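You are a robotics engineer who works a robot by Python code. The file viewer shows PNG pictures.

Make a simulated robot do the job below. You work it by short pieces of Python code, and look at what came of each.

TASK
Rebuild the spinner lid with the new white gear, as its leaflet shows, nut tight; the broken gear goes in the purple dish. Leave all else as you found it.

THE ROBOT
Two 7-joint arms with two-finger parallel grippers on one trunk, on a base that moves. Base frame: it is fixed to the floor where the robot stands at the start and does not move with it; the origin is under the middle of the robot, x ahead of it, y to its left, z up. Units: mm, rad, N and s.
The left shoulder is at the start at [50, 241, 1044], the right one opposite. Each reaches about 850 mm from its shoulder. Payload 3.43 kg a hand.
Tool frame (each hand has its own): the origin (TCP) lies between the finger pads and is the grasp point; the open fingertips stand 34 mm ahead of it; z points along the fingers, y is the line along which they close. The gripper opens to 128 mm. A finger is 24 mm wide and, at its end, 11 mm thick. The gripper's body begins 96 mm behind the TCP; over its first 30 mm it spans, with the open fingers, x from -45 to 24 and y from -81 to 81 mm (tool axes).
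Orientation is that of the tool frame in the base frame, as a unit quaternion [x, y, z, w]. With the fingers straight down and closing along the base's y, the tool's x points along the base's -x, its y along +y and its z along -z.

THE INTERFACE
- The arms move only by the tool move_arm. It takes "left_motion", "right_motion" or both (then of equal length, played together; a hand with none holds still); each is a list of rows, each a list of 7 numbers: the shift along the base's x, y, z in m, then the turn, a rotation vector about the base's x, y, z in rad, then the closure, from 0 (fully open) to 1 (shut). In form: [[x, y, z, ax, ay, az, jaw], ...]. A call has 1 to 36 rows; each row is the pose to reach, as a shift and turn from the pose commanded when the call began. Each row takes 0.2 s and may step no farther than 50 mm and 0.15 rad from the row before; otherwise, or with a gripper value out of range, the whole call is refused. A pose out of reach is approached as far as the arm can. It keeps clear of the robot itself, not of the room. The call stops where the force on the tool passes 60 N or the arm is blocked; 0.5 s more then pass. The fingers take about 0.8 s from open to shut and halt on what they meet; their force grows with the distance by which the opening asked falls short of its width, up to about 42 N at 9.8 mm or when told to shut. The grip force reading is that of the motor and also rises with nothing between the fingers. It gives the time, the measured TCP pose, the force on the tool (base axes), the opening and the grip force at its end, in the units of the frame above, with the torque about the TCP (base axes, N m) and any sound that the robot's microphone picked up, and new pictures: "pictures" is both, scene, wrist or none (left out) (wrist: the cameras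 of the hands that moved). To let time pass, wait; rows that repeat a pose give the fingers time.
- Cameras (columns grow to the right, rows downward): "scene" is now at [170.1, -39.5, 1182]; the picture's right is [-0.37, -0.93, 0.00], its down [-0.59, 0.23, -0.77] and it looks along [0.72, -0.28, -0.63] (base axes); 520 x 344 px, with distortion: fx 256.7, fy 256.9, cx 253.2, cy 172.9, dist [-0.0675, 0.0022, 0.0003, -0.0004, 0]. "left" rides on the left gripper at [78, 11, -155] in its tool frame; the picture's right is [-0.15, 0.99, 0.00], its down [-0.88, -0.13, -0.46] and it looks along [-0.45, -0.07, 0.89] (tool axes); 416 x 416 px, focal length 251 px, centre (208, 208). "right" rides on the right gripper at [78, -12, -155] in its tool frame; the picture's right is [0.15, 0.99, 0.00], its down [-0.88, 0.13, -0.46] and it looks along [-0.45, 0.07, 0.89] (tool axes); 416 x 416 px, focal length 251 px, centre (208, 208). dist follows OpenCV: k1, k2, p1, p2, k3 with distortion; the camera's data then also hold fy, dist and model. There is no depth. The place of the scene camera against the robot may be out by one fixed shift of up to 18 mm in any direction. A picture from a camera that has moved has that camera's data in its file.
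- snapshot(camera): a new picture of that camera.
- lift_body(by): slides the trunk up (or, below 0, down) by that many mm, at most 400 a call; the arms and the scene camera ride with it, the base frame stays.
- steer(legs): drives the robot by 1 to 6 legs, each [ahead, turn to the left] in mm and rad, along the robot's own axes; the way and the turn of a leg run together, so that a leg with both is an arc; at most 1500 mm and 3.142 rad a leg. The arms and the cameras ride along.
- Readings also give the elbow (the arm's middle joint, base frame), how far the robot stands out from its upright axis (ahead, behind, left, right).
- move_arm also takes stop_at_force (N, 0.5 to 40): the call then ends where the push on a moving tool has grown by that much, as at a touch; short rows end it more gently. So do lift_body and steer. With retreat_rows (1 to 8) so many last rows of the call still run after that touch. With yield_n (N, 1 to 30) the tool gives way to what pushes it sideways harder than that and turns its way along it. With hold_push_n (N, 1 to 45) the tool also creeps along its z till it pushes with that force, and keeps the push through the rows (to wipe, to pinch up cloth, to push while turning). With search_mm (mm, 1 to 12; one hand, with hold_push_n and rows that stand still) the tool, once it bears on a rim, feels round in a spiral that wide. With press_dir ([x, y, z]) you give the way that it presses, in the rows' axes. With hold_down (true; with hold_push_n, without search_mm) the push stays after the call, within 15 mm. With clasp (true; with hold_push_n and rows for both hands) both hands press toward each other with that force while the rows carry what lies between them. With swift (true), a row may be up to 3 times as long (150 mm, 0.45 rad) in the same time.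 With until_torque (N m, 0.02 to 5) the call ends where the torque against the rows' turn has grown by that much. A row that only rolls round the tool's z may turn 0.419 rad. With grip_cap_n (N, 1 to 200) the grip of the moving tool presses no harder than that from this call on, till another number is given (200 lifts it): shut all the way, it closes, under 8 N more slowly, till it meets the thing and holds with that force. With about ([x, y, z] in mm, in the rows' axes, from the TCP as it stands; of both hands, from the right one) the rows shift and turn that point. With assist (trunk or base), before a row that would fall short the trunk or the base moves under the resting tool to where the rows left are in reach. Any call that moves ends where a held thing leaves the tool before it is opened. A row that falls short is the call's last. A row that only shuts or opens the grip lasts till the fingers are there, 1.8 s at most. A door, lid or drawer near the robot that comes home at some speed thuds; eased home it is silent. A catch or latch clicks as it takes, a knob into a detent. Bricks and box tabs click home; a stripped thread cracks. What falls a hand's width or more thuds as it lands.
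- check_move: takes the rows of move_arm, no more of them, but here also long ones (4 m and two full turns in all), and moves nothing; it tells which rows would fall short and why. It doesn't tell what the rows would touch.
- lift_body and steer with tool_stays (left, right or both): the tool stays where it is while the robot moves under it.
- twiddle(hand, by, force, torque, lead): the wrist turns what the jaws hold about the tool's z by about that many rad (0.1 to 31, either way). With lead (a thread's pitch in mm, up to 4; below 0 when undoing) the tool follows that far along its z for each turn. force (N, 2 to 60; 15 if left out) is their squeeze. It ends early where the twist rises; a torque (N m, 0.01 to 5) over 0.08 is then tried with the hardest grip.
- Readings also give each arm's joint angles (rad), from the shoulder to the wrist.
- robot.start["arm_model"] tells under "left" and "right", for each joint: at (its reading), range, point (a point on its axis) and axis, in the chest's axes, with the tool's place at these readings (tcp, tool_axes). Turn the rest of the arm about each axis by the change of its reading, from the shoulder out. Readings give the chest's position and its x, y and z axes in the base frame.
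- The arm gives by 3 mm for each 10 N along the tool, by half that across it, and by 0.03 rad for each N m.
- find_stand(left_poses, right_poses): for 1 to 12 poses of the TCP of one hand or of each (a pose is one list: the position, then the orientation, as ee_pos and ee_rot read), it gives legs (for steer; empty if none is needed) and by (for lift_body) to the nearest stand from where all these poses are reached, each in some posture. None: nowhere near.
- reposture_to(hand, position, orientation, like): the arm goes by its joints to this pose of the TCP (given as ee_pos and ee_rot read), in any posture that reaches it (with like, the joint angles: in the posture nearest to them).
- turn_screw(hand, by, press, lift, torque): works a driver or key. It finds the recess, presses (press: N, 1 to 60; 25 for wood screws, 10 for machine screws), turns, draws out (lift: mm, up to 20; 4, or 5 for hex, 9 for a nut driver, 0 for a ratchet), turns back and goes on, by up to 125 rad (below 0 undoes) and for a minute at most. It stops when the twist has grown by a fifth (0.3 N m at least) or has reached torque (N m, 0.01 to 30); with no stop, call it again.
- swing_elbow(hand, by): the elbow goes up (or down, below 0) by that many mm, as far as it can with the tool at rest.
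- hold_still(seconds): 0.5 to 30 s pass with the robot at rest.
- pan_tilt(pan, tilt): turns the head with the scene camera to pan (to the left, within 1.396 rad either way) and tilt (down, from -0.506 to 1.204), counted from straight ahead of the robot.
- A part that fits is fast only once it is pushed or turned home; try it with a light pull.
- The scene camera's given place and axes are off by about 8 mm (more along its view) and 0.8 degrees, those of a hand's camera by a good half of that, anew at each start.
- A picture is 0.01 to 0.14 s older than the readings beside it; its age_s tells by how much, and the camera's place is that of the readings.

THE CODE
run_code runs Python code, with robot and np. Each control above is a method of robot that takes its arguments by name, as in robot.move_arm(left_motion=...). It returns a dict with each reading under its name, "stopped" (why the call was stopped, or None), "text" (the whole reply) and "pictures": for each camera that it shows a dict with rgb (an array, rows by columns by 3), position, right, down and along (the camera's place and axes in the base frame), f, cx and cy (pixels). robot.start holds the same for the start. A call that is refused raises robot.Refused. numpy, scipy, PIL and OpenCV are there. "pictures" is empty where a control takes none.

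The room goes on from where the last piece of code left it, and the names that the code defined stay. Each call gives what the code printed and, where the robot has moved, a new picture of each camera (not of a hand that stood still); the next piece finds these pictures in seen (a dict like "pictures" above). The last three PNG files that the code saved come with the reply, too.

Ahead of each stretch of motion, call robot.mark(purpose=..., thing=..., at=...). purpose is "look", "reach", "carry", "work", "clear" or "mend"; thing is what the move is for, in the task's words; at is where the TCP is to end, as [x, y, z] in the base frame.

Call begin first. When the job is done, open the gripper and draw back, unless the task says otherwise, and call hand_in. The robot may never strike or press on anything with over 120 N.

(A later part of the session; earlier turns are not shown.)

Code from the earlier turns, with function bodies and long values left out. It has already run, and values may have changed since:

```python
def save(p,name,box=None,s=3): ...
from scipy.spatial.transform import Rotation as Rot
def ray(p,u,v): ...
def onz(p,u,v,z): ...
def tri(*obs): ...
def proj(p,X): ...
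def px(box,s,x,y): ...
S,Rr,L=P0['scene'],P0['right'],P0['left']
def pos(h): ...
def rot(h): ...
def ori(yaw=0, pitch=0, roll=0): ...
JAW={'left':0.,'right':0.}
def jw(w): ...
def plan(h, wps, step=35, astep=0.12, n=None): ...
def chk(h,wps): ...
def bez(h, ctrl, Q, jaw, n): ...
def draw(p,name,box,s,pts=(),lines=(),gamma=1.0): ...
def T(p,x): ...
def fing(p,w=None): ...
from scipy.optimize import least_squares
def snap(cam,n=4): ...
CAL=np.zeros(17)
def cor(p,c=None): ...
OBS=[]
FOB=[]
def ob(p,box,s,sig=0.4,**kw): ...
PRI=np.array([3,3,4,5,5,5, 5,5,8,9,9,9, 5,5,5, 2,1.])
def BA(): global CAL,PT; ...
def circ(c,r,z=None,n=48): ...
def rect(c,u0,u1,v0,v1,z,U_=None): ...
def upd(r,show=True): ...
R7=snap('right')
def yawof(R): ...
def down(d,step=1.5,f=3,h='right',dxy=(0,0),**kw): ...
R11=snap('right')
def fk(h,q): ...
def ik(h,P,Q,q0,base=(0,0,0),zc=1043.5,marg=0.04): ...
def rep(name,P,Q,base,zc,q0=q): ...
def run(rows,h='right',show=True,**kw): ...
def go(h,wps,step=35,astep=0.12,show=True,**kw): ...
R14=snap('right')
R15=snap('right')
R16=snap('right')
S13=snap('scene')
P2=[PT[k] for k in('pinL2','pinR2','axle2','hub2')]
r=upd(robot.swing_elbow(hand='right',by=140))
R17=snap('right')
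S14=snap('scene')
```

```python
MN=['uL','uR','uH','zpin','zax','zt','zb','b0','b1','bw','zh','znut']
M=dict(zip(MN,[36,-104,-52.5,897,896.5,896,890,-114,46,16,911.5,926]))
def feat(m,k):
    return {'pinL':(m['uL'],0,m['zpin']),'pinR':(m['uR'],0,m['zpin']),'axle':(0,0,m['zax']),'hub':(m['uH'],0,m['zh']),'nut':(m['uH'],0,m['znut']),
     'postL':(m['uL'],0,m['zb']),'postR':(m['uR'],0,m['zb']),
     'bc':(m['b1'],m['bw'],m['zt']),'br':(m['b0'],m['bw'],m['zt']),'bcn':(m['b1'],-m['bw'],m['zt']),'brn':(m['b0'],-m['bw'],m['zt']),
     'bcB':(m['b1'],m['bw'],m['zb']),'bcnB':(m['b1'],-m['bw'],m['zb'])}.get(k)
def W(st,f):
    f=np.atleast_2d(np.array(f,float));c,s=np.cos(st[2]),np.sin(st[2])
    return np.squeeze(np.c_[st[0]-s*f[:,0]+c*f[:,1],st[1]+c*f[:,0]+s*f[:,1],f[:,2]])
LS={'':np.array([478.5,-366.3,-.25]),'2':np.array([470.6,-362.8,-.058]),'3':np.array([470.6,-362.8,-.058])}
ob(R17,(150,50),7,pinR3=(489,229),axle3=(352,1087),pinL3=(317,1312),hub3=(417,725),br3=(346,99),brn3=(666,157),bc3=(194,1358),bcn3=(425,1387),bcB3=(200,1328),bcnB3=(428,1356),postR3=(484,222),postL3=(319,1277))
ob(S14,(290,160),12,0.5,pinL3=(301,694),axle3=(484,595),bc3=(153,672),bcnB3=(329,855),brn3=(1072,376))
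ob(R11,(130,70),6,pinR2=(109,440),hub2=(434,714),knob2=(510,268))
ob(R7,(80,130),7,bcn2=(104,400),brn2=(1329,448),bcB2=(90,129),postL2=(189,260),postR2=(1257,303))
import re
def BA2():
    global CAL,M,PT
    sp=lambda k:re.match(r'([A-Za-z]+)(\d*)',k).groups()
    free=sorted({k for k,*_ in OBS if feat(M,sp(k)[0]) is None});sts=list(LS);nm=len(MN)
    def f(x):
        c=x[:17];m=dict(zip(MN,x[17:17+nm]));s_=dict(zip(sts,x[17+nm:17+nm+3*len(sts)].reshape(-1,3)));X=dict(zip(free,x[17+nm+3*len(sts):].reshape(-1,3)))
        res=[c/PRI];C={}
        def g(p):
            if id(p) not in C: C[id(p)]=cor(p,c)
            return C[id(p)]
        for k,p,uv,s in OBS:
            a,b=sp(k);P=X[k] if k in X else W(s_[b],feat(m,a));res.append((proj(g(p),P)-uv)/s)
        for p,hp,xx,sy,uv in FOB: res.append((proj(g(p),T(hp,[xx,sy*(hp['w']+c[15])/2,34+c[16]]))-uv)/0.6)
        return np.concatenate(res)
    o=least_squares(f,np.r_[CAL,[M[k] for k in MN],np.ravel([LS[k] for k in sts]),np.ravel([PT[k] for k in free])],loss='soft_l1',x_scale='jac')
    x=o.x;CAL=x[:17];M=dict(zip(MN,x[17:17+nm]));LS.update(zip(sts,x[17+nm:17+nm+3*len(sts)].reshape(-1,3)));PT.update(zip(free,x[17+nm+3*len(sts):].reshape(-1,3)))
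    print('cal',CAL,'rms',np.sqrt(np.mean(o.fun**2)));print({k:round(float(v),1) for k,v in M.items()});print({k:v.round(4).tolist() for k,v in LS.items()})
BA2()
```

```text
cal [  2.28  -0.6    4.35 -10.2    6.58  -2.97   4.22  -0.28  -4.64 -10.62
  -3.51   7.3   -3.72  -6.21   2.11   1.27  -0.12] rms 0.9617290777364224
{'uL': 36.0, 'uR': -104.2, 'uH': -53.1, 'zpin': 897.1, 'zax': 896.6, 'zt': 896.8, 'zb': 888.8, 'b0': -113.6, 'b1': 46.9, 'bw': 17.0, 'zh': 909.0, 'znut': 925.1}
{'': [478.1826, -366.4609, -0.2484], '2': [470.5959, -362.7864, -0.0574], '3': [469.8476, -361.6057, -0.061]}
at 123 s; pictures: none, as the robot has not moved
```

```python
g=W(LS['3'],(-31,0,924.));print(g)
robot.mark(purpose='reach',thing='bridge',at=g.tolist())
r=go('right',[(g,ori(LS['3'][2]+np.pi/2),jw(46))],step=10)
R18=snap('right')
def tilt(h='right'): return (rot(h).apply([0,0,1])[:2]*1000).round(1), round(yawof(rot(h)),4)
print(tilt(),pos('right')-g)
def bridge_lines(st):
    return [W(st,[(M['b0'],-17,z),(M['b1'],-17,z),(M['b1'],17,z),(M['b0'],17,z),(M['b0'],-17,z)]) for z in (M['zt'],M['zb'])]
S15=snap('scene')
draw(cor(R18),'a.png',(130,50,290,280),6,lines=bridge_lines(LS['3'])[:1]);draw(cor(S15),'b.png',(290,160,400,250),10,lines=fing(R18))
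```

```text
[ 467.96 -392.55  924.  ]
time_s: 124.0
right_ee_pos: [468.2, -391.6, 925.3]
right_ee_rot: [-0.686, 0.727, -0.004, 0.003]
right_wrist_force: [-0.1, 0.1, 0.3]
right_moment: [-0.02, -0.01, -0.02]
right_gripper_width: 45.7
right_grip_force: 0.0
right_joint angles: [0.335, 2.084, -0.222, 2.147, 2.054, -1.429, -1.054]
right_elbow: [191.1, -508.9, 1188.1]
right joints allow a turn about the tool's z of: [4.363, -2.094]
robot x, y, heading: [143.3, 3.5, 0.058]
chest position: [142.2, 2.9, 1044.5] 
--
(array([ 9.9, -1.7]), 1.5128) [0.24 0.95 1.3 ]
at 124 s; pictures: scene, right, a.png, b.png
```

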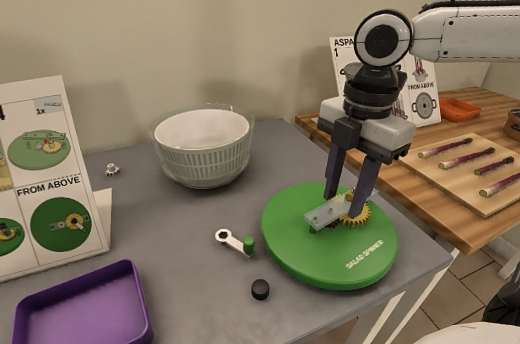

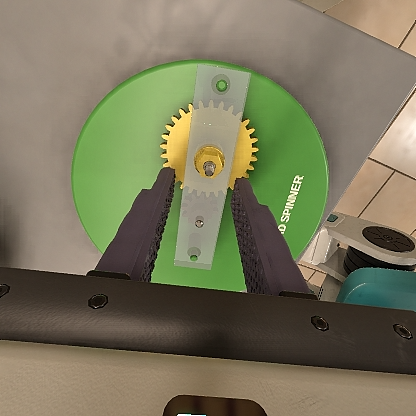

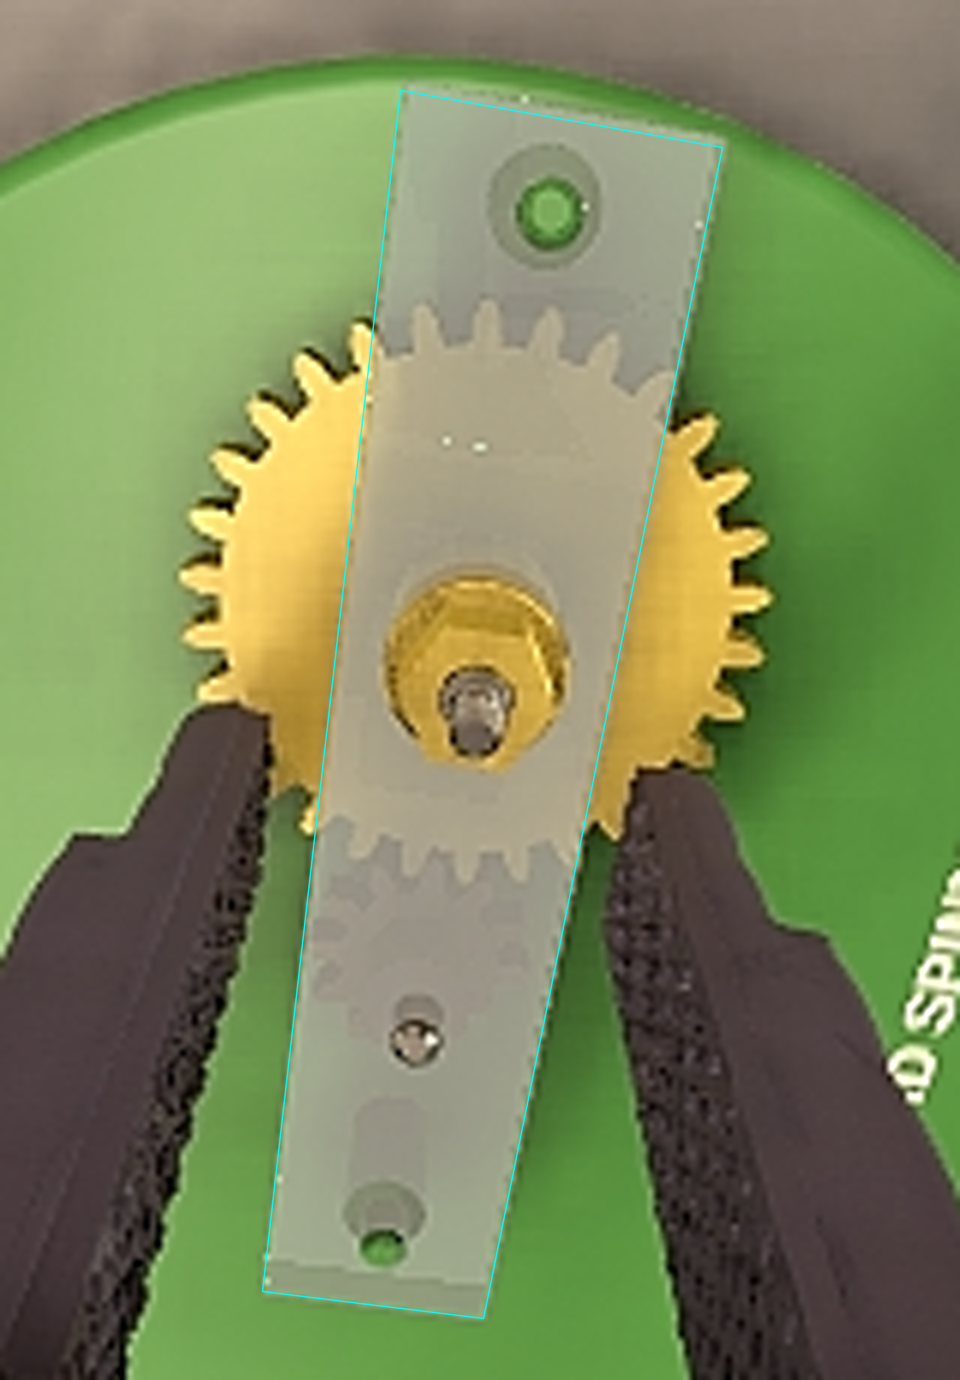

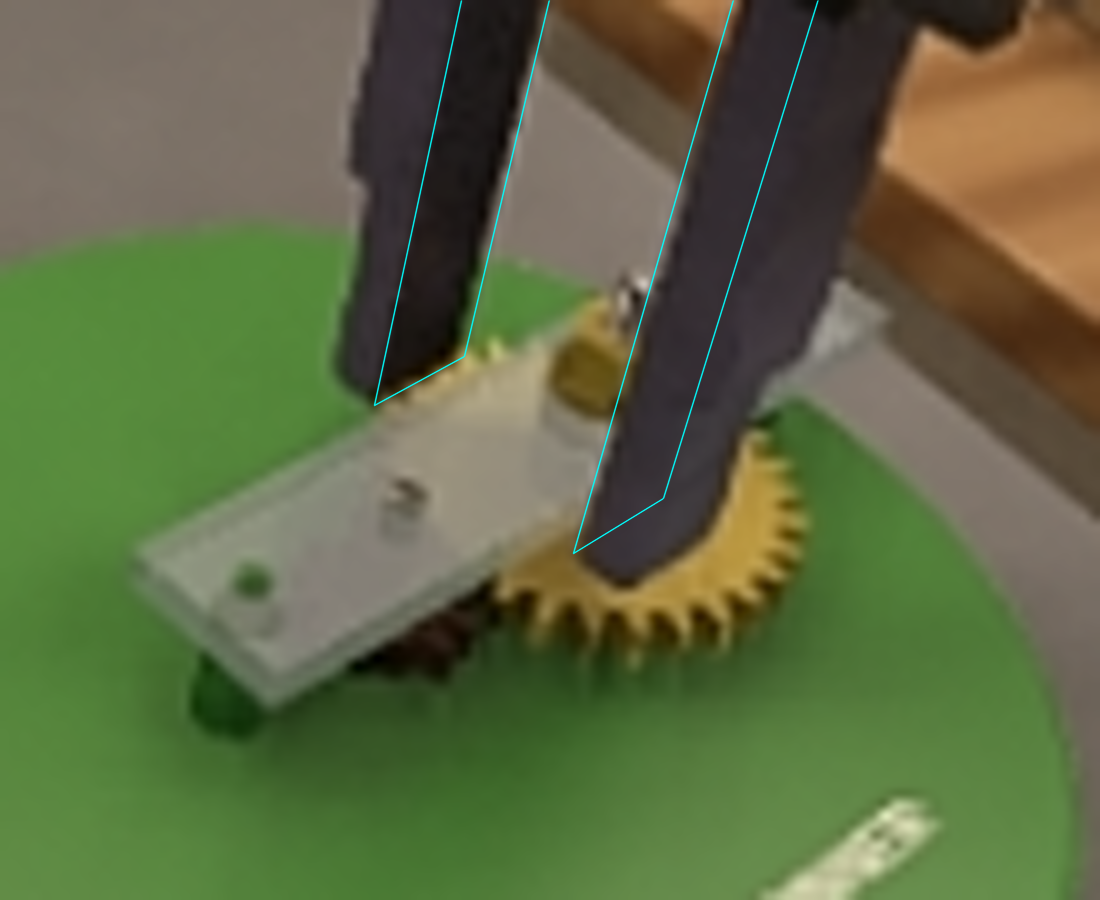

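```python
robot.mark(purpose='carry',thing='bridge',at=[468,-392.5,964])
r=run([[0,0,-0.001,0,0.007,0,jw(41)],[0,0,-0.001,0,0.007,0,1.0]]);print(tilt())
R19=snap('right');BR_GRIP=(pos('right'),rot('right'))
r=run([[0,0,z/1000,0,0,0,1.0] for z in (1.5,4,7,11,16,22,28,34,40)],stop_at_force=8);print(tilt())
R20=snap('right');S16=snap('scene')
draw(cor(R20),'a.png',(130,50,290,280),6);draw(cor(S16),'b.png',(280,150,410,260),10)
```

```text
time_s: 125.1
right_ee_pos: [467.5, -392.5, 923.7]
right_ee_rot: [-0.685, 0.728, 0.0, -0.003]
right_wrist_force: [-0.6, -0.5, 0.1]
right_moment: [0.01, 0.03, -0.02]
right_gripper_width: 33.1
right_grip_force: 42.4
right_joint angles: [0.318, 2.082, -0.209, 2.143, 2.054, -1.435, -1.051]
right_elbow: [190.7, -505.7, 1191.0]
right joints allow a turn about the tool's z of: [4.363, -2.094]
robot x, y, heading: [143.3, 3.5, 0.058]
chest position: [142.2, 2.8, 1044.5] 
--
(array([-4.4, -4.1]), 1.51)
time_s: 127.5
right_ee_pos: [467.2, -392.4, 963.0]
right_ee_rot: [-0.685, 0.728, 0.0, -0.003]
right_wrist_force: [0.4, -1.0, -0.1]
right_moment: [-0.02, -0.01, 0.01]
right_gripper_width: 33.1
right_grip_force: 42.1
right_joint angles: [0.325, 2.115, -0.117, 2.082, 2.136, -1.529, -1.077]
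right_elbow: [193.8, -502.8, 1200.6]
right joints allow a turn about the tool's z of: [4.363, -2.094]
robot x, y, heading: [143.3, 3.5, 0.058]
chest position: [142.2, 2.8, 1044.5] 
--
(array([-4.4, -4.1]), 1.51)
at 127 s; pictures: scene, right, a.png, b.png
```

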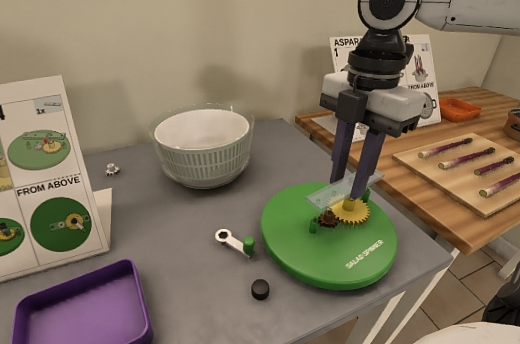

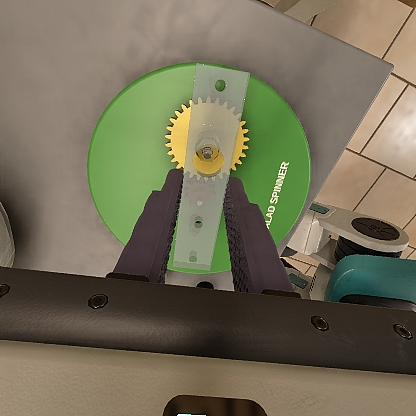

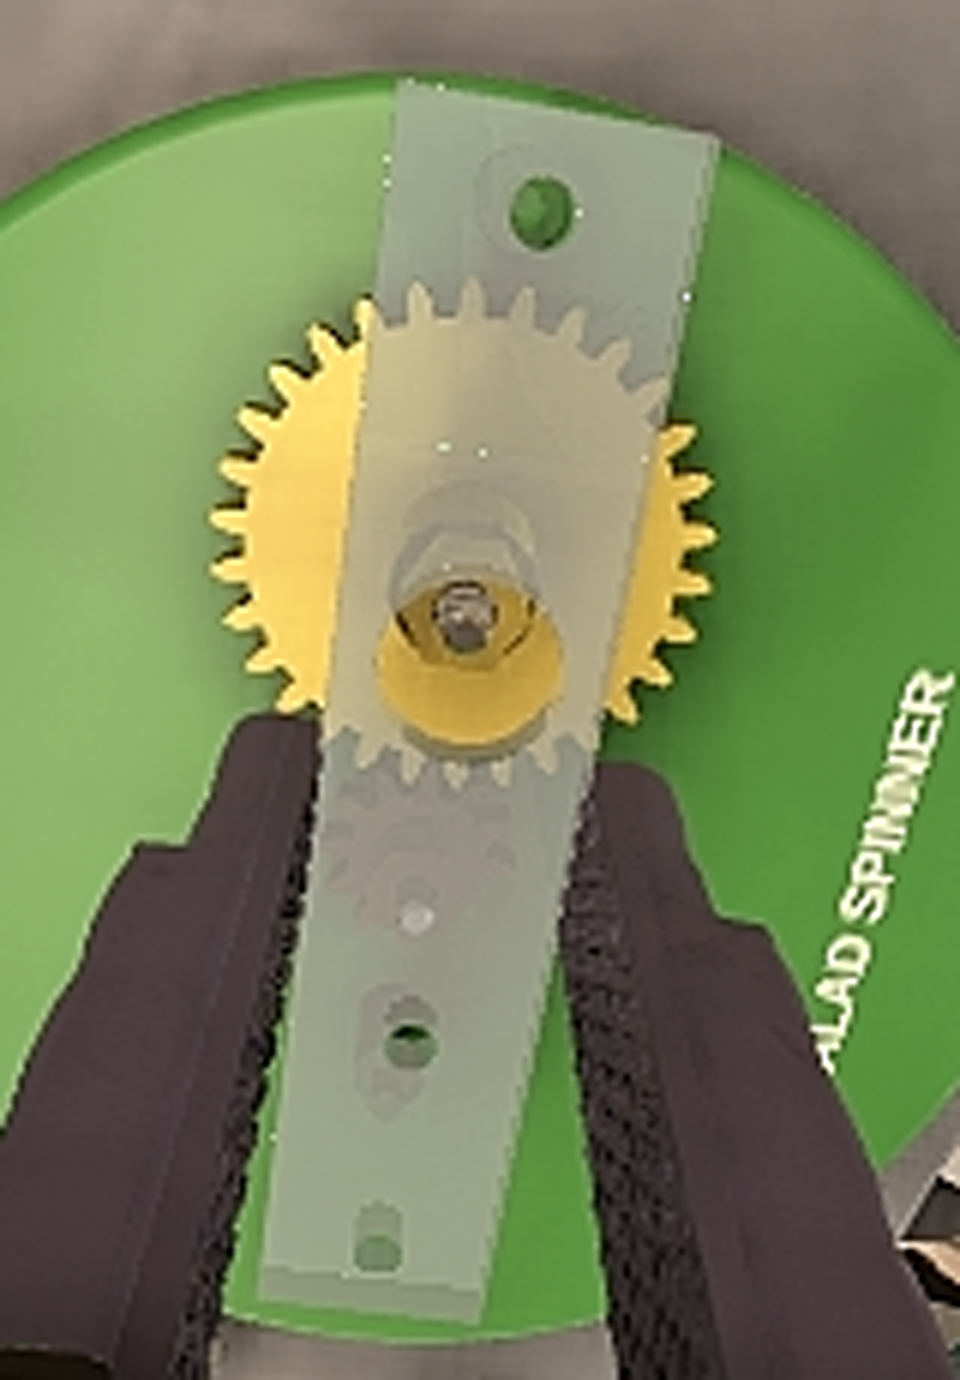

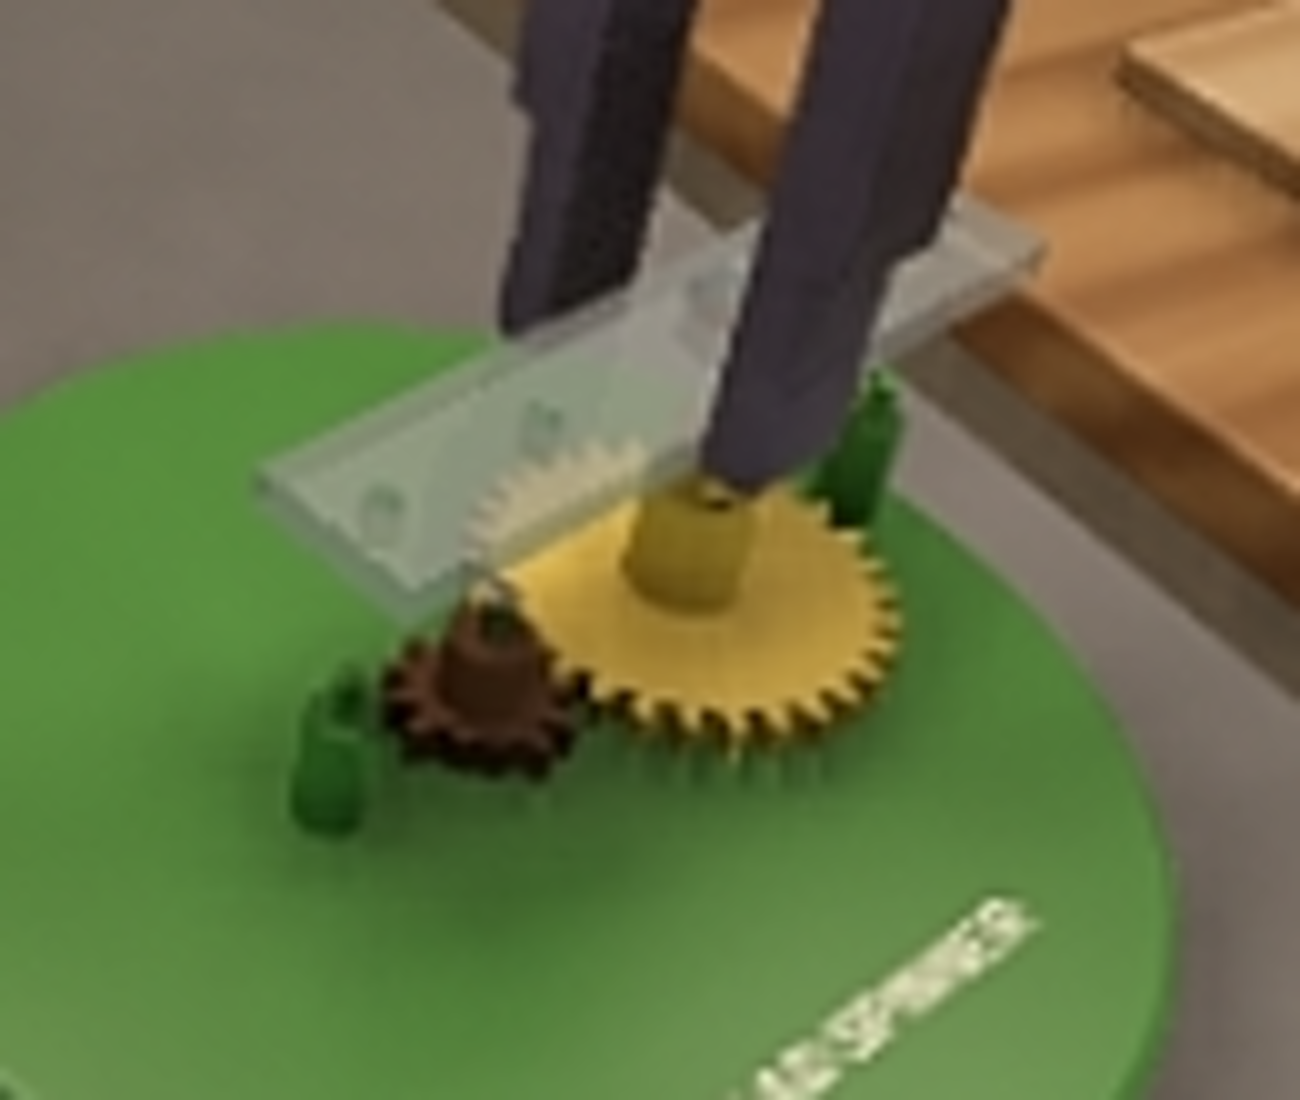

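```python
g=W(LS['3'],(-2,76,908.));print(g)
robot.mark(purpose='carry',thing='bridge',at=[g[0],g[1],899])
r=run(bez('right',[[g[0],g[1],975],g],None,1.0,6),show=False)
r=down(15,1.5);print(tilt())
R21=snap('right');S17=snap('scene')
draw(cor(R21),'a.png',(130,30,380,290),5);draw(cor(S17),'b.png',(250,150,410,260),8)
```

```text
[ 545.58 -368.24  908.  ]
time_s: 131.0
right_ee_pos: [546.2, -368.4, 899.5]
right_ee_rot: [-0.685, 0.728, 0.0, -0.003]
right_wrist_force: [-0.1, 0.0, -0.8]
right_moment: [-0.03, -0.03, -0.03]
right_gripper_width: 33.1
right_grip_force: 41.6
right_joint angles: [-0.236, 2.176, 0.166, 1.941, 2.094, -1.278, -1.037]
right_elbow: [279.8, -483.2, 1211.1]
right joints allow a turn about the tool's z of: [4.189, -2.094]
robot x, y, heading: [143.3, 3.5, 0.058]
chest position: [141.3, 4.2, 1044.1]
stopped in row 8 (right hand): the force on the tool changed by as much as was asked; the commanded pose now lies on the row's line, as far along as the tool got 
--
(array([-4.4, -4.1]), 1.51)
at 131 s; pictures: scene, right, a.png, b.png
```

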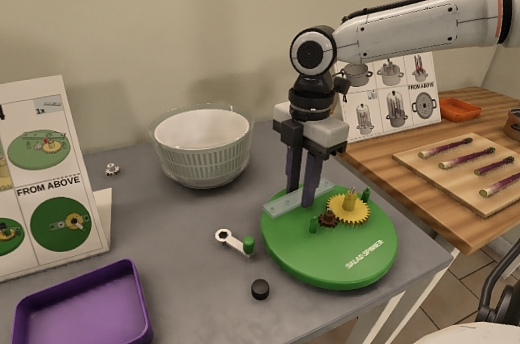

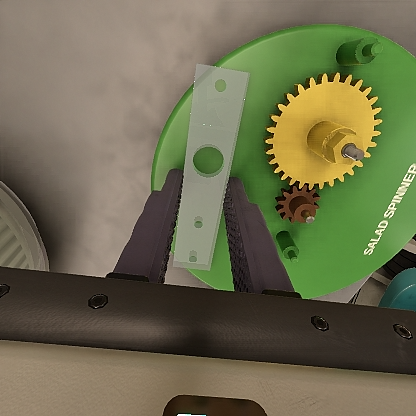

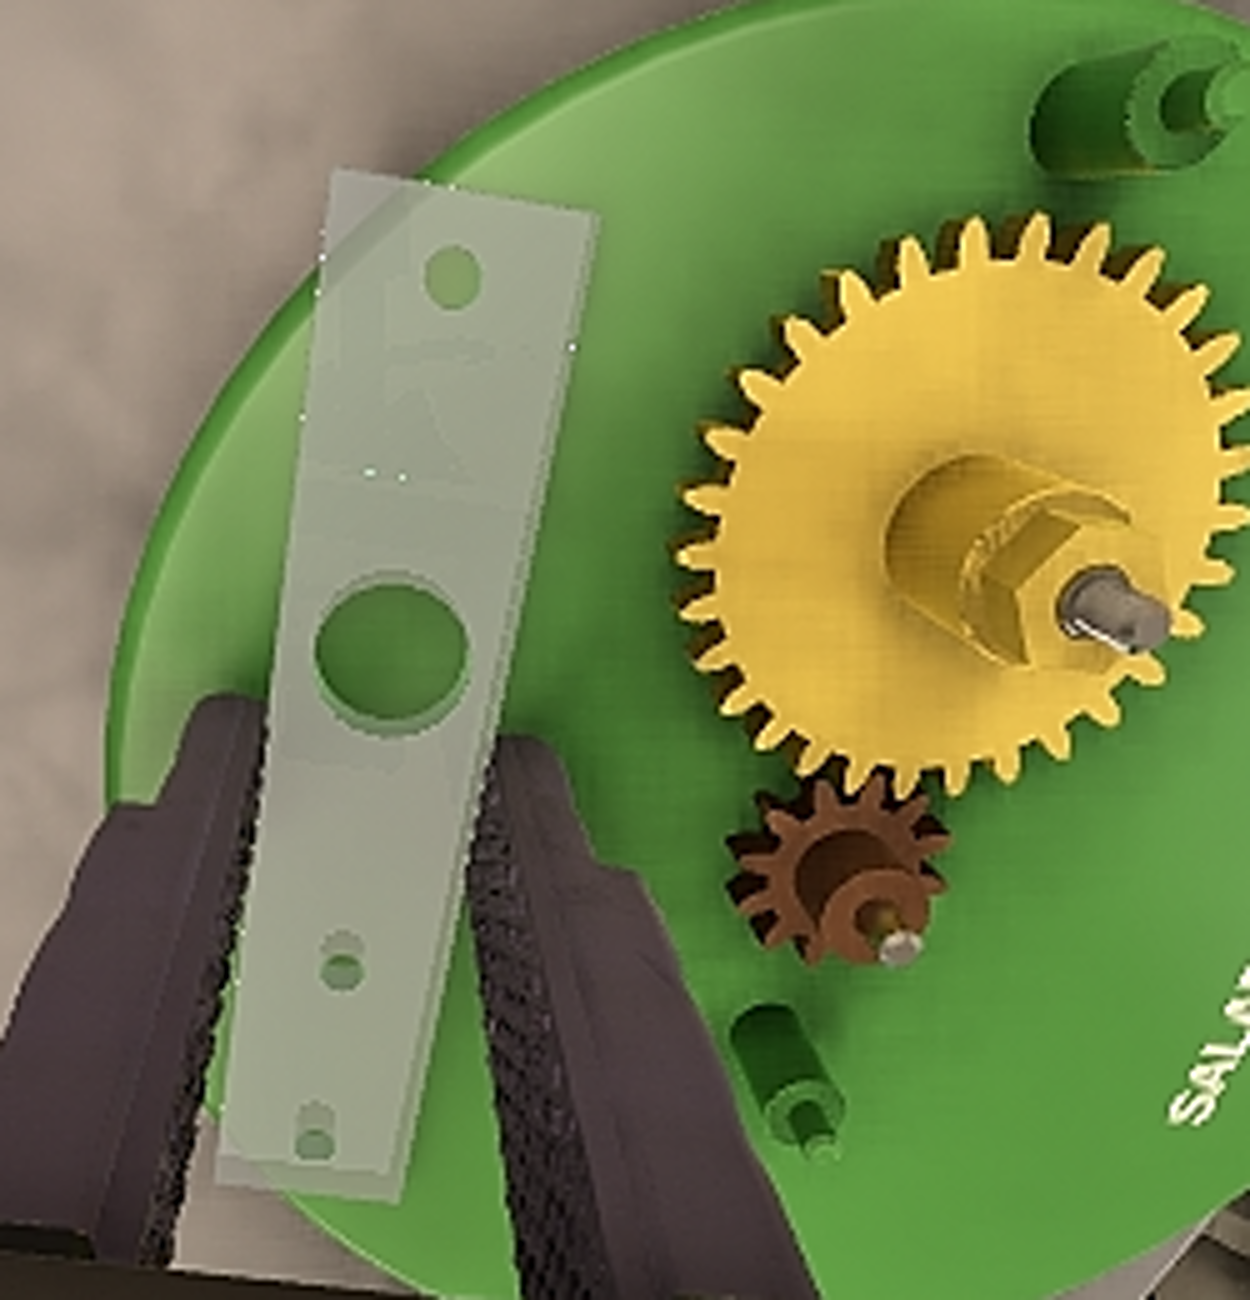

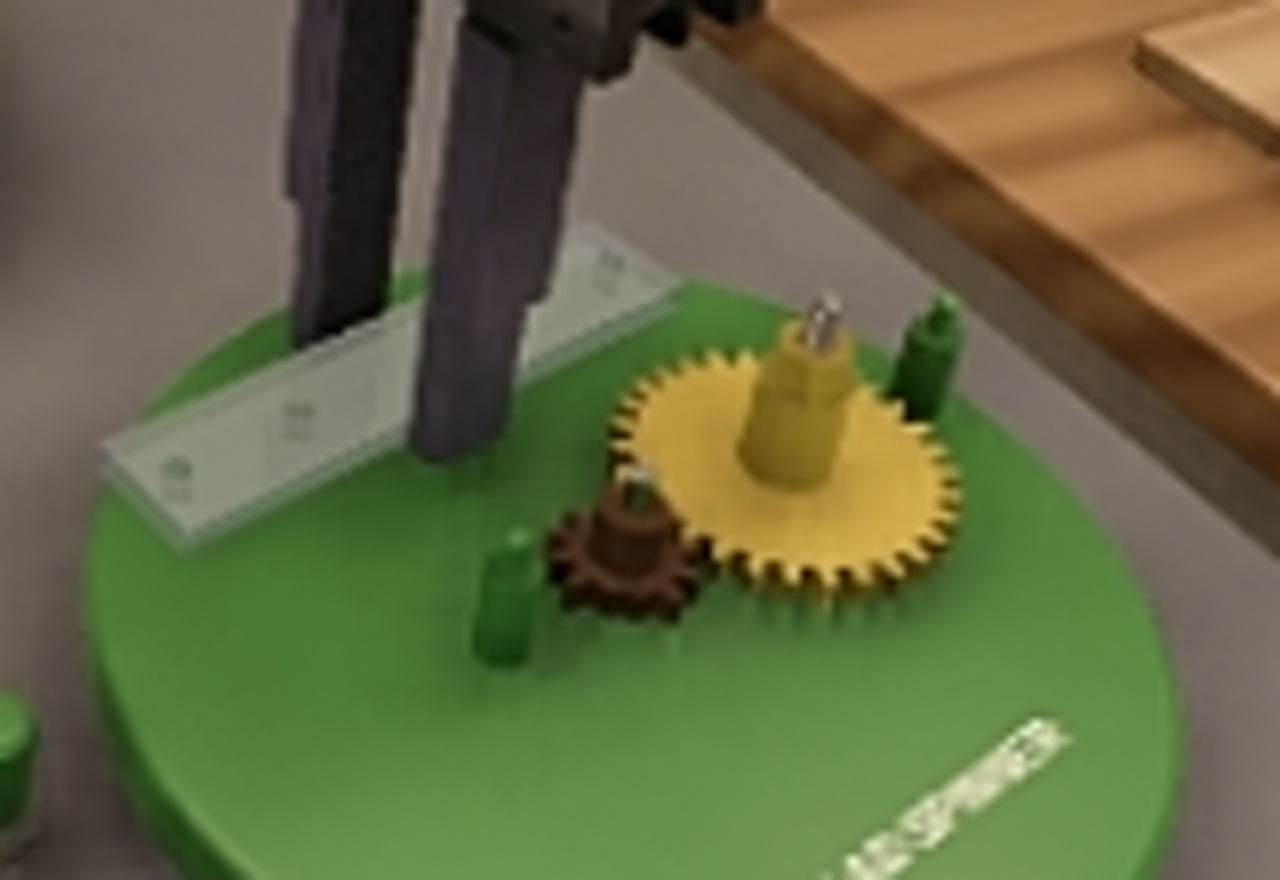

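```python
BRP_TCP=(pos('right'),rot('right'))
LS['4']=LS['3'].copy()
ob(R21,(130,30),5,axle4=(902,947),pinL4=(822,1149),pinR4=(1237,95),hub4=(1094,602),postL4=(805,1112),postR4=(1186,103))
BA2()
g=W(LS['4'],(0,0,910.5));print(g)
robot.mark(purpose='clear',thing='bridge',at=[546,-368,935])
r=go('right',[(None,None,jw(46))],show=False)
R21b=snap('right')
robot.mark(purpose='reach',thing='broken gear',at=g.tolist())
p=pos('right')
r=go('right',[(p+[0,0,20],None,None),(p+[-15,0,42],None,jw(42)),(g+[12,0,36],None,jw(38)),(g+[0,0,22],None,jw(36)),(g,None,None,11)]);print(tilt(),pos('right')-g)
R22=snap('right');S18=snap('scene')
Ax=W(LS['4'],(0,0,0));Ls=[circ(Ax,9,888),circ(Ax,17.5,873),circ(Ax,3,896.6)]
draw(cor(R22),'a.png',(150,80,270,220),9,lines=Ls);draw(cor(S18),'b.png',(280,160,400,250),8,lines=Ls);draw(cor(R21),'c.png',(260,160,340,240),12,lines=Ls)
```

```text
cal [  1.86  -0.31   3.36  -8.87   8.56  -1.8    3.18  -0.75  -4.13 -11.39
  -2.14   7.4   -5.12  -5.15   2.97   1.7   -0.08] rms 0.9733841410956222
{'uL': 36.2, 'uR': -104.5, 'uH': -53.3, 'zpin': 897.0, 'zax': 896.5, 'zt': 896.4, 'zb': 887.9, 'b0': -114.0, 'b1': 47.4, 'bw': 17.0, 'zh': 908.7, 'znut': 925.0}
{'': [478.1061, -366.2115, -0.2493], '2': [470.6593, -362.7457, -0.0582], '3': [469.7925, -361.6695, -0.0612], '4': [470.0923, -361.4392, -0.0615]}
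[ 470.09 -361.44  910.5 ]
time_s: 133.6
right_ee_pos: [470.1, -361.5, 910.4]
right_ee_rot: [-0.685, 0.729, 0.0, -0.004]
right_wrist_force: [-0.1, -0.1, 1.0]
right_moment: [0.02, 0.04, 0.03]
right_gripper_width: 35.7
right_grip_force: 0.1
right_joint angles: [0.182, 2.068, -0.077, 2.203, 2.042, -1.393, -0.93]
right_elbow: [215.5, -505.0, 1192.7]
right joints allow a turn about the tool's z of: [4.189, -2.094]
robot x, y, heading: [143.3, 3.5, 0.058]
chest position: [140.7, 3.1, 1045.9] 
--
(array([-5.8, -5.5]), 1.5086) [ 0.01 -0.06 -0.1 ]
at 134 s; pictures: scene, right, a.png, b.png, c.png
```

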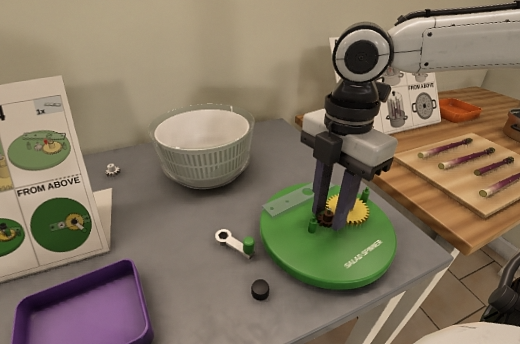

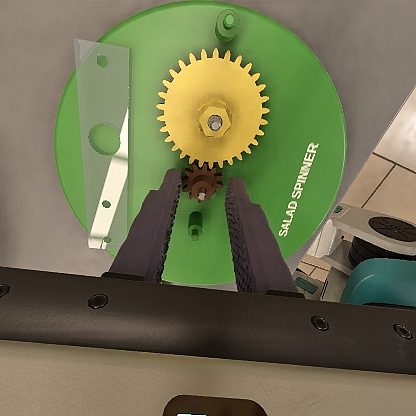

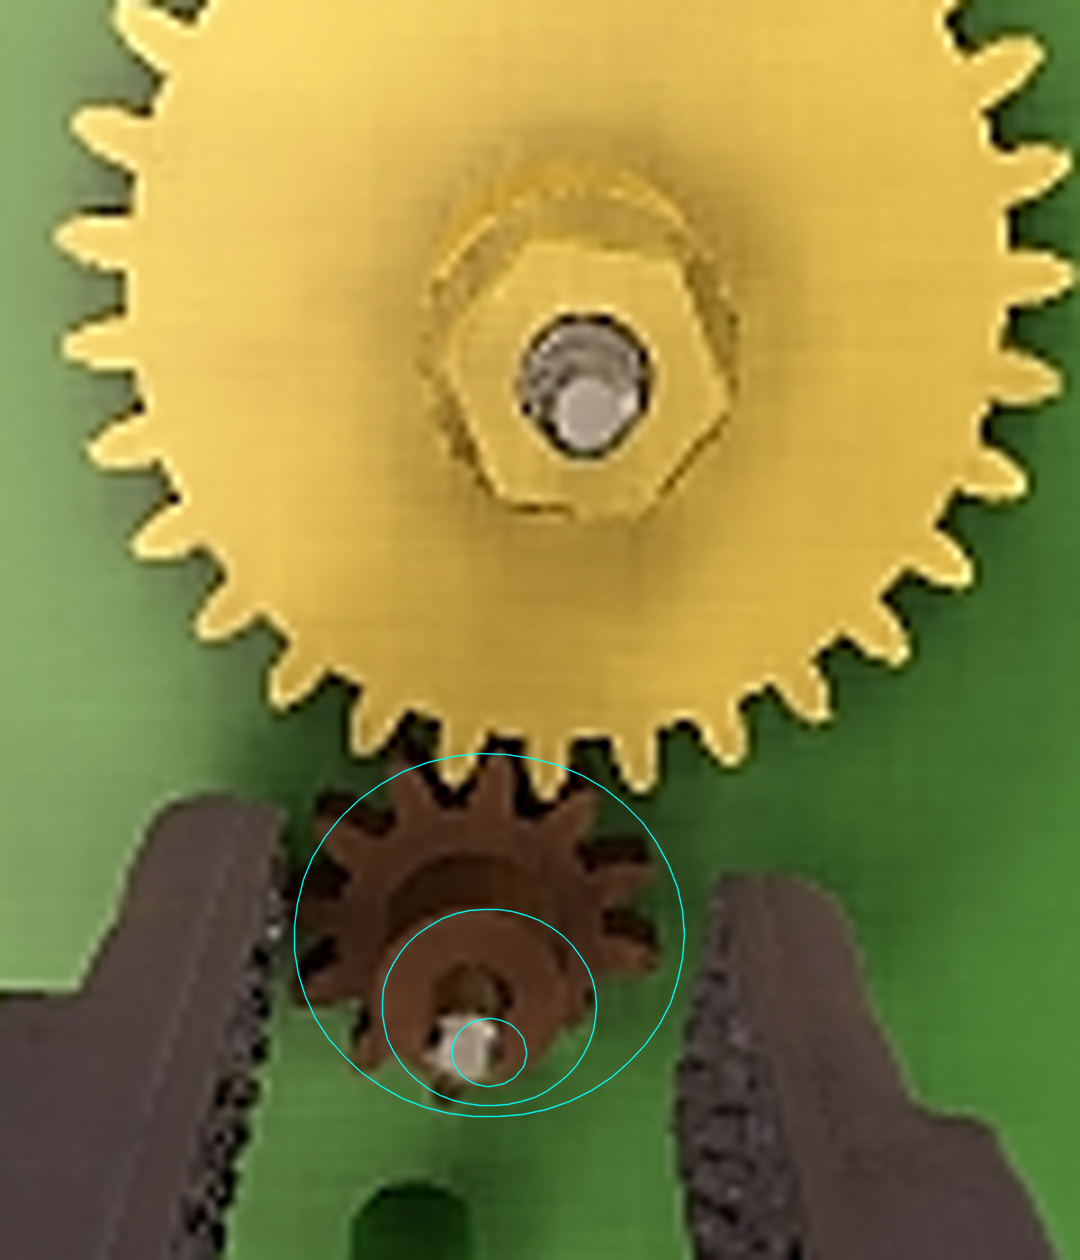

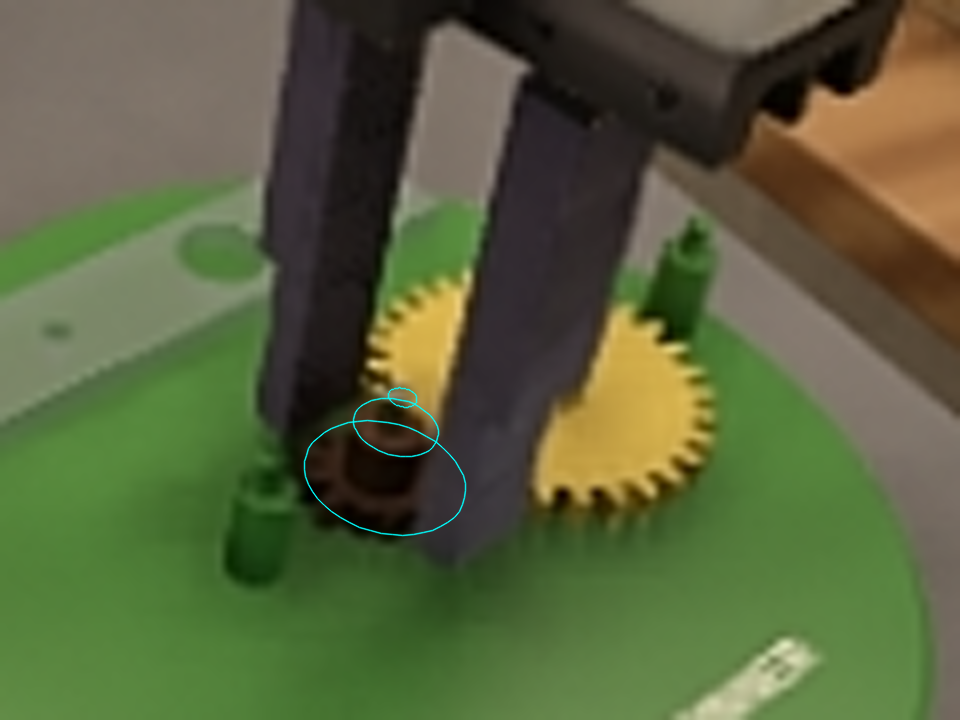

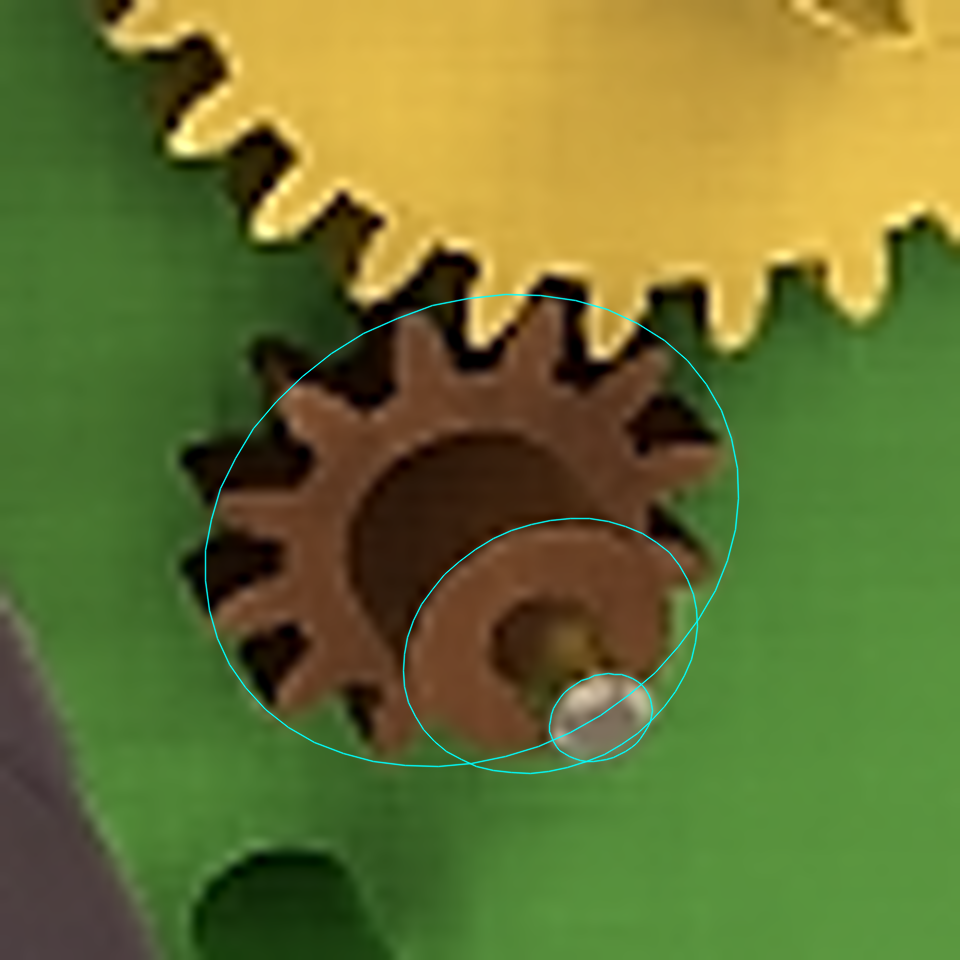

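```python
ax=onz(cor(R22),*px((150,80),9,468,1046),896.5);print(ax)
robot.mark(purpose='carry',thing='broken gear',at=[ax[0],ax[1],965])
r=run([[0.0014,-0.0002,0,0.003,-0.003,0,jw(29)],[0.0014,-0.0002,0,0.003,-0.003,0,1.0]]);print(tilt())
R23=snap('right');PIN_GRIP=(pos('right'),rot('right'))
r=run([[0,0,z/1000,0,0,0,1.0] for z in (2,5,9,14,19,24,29,34,39,44)],stop_at_force=8);print(tilt())
R24=snap('right');S19=snap('scene')
draw(cor(R23),'a.png',(150,80,270,220),7);draw(cor(R24),'b.png',(150,80,270,220),7);draw(cor(S19),'c.png',(250,150,410,260),7)
```

```text
[ 471.8  -361.78  896.5 ]
time_s: 134.4
right_ee_pos: [471.1, -361.8, 911.4]
right_ee_rot: [-0.685, 0.729, 0.002, 0.0]
right_wrist_force: [-0.1, 0.2, -0.4]
right_moment: [0.0, -0.01, -0.01]
right_gripper_width: 14.7
right_grip_force: 42.1
right_joint angles: [0.19, 2.061, -0.084, 2.199, 2.04, -1.391, -0.935]
right_elbow: [214.5, -508.8, 1189.5]
right joints allow a turn about the tool's z of: [4.189, -2.094]
robot x, y, heading: [143.3, 3.5, 0.058]
chest position: [140.6, 3.1, 1045.9] 
--
(array([-2.7,  2.9]), 1.5086)
time_s: 136.9
right_ee_pos: [471.7, -361.9, 955.9]
right_ee_rot: [-0.685, 0.729, 0.002, 0.0]
right_wrist_force: [0.4, -0.6, -0.2]
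right_moment: [-0.03, 0.03, -0.03]
right_gripper_width: 14.7
right_grip_force: 42.3
right_joint angles: [0.215, 2.101, 0.007, 2.131, 2.142, -1.494, -0.972]
right_elbow: [206.0, -500.6, 1204.8]
right joints allow a turn about the tool's z of: [4.189, -2.094]
robot x, y, heading: [143.3, 3.5, 0.058]
chest position: [140.6, 3.1, 1045.9] 
--
(array([-2.7,  2.9]), 1.5086)
at 137 s; pictures: scene, right, a.png, b.png, c.png
```

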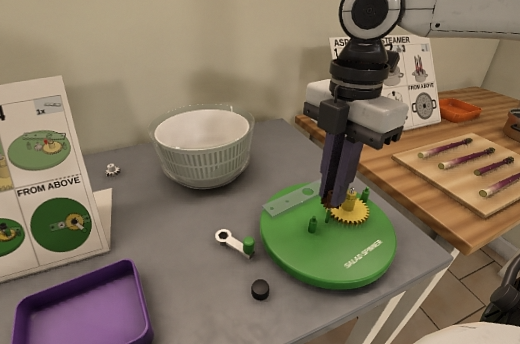

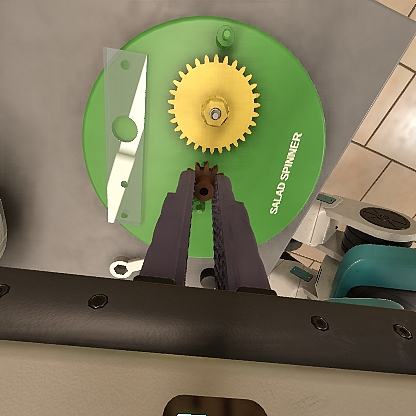

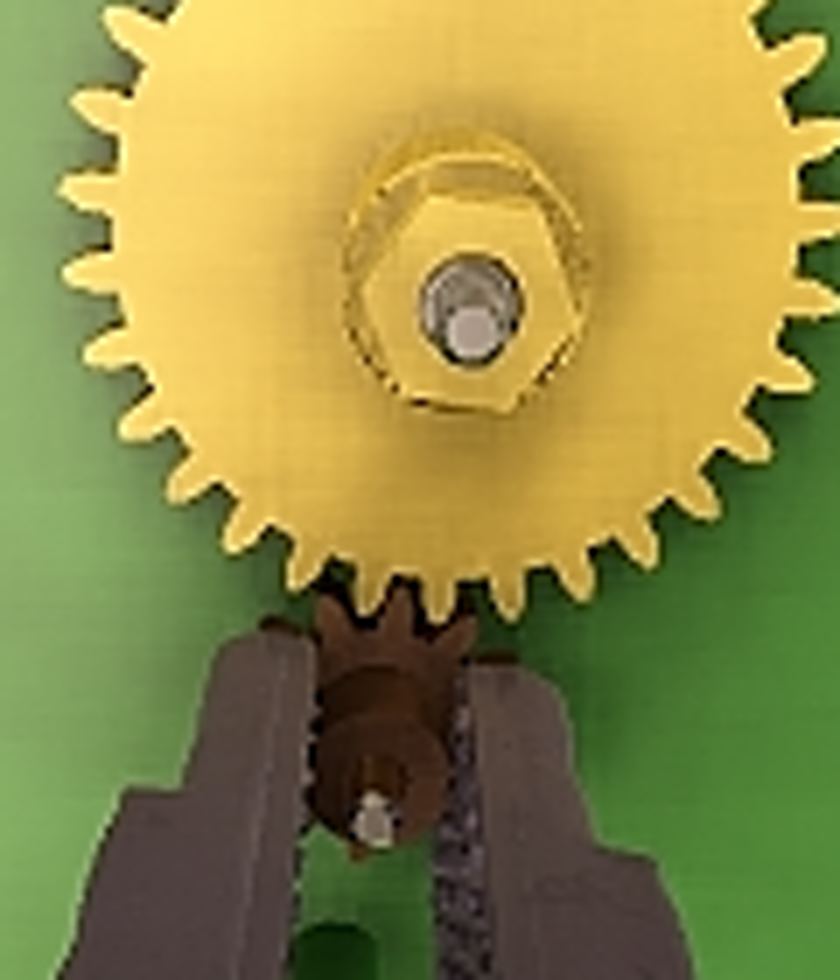

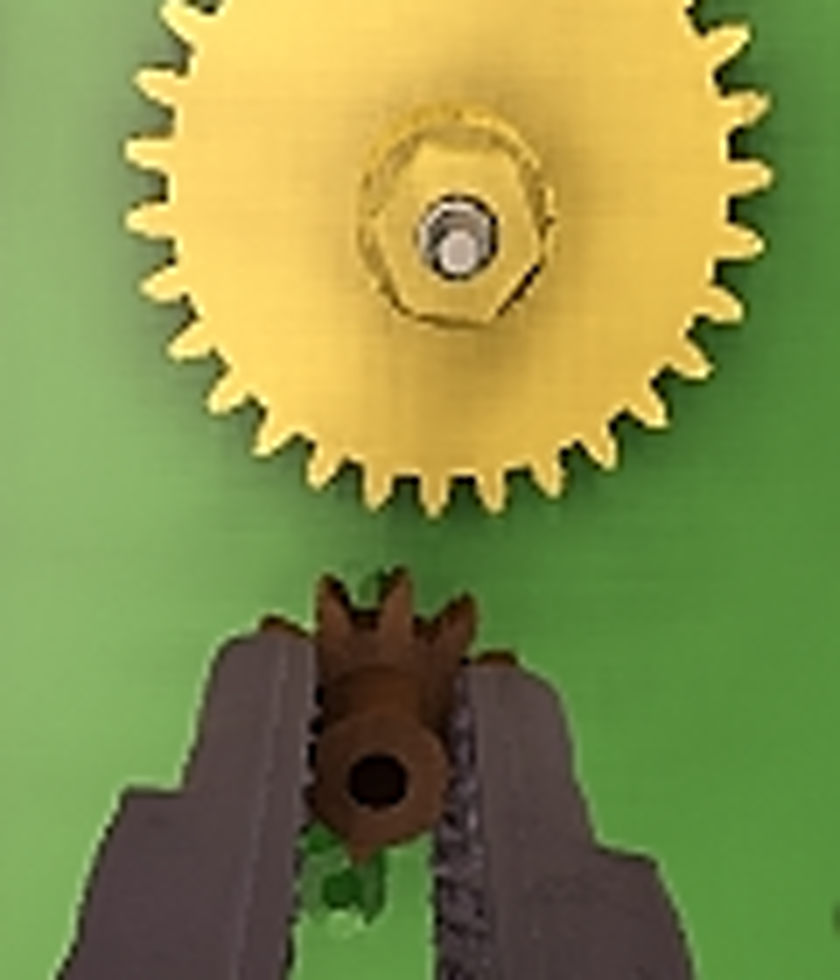

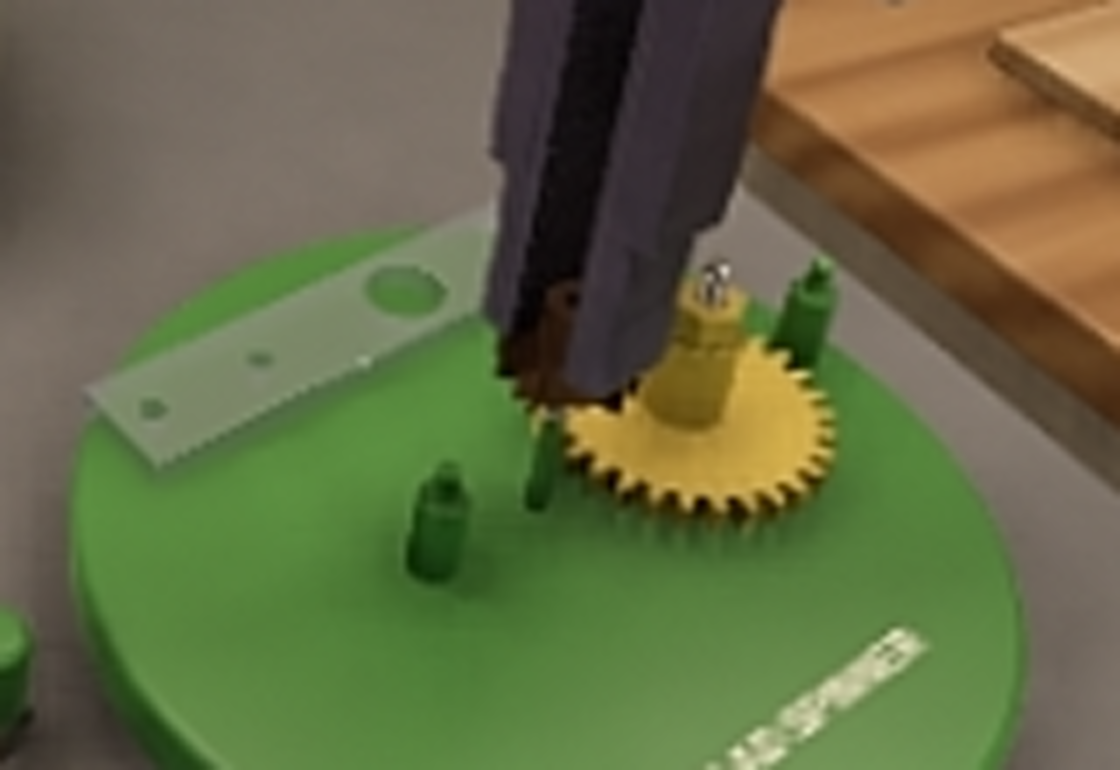

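```python
print([onz(cor(S),u/3,v/3,875).round() for u,v in((258,672),(297,526),(545,484),(558,622))])
robot.mark(purpose='carry',thing='broken gear',at=[553,15,890])
c=np.array([143.3,3.5,0]);pre=c+Rot.from_euler('z',-0.8).apply(np.array([553,15,968])-c);print(pre)
r=run(bez('right',[[465,-345,972],pre],ori(0.55),1.0,9),show=False)
r=upd(robot.steer(legs=[[0,0.8]]));print(tilt())
R25=snap('right');S20=snap('scene')
```

```text
[array([493., 109., 875.]), array([617.,  97., 875.]), array([599., -63., 875.]), array([470., -48., 875.])]
[ 436.99 -282.39  968.  ]
time_s: 141.8
right_ee_pos: [551.2, 15.7, 966.7]
right_ee_rot: [-0.624, 0.781, -0.003, 0.0]
right_wrist_force: [-0.3, -0.3, 0.6]
right_moment: [0.01, 0.0, 0.01]
right_gripper_width: 14.7
right_grip_force: 41.6
right_joint angles: [0.162, 2.295, 0.194, 2.304, 2.347, -1.358, 0.166]
right_elbow: [519.3, -276.8, 1256.0]
robot x, y, heading: [138.2, 2.7, 0.857]
chest position: [139.9, 3.5, 1043.5] 
--
(array([ 3.7, -4.7]), 1.3482)
at 142 s; pictures: scene, right, left
```

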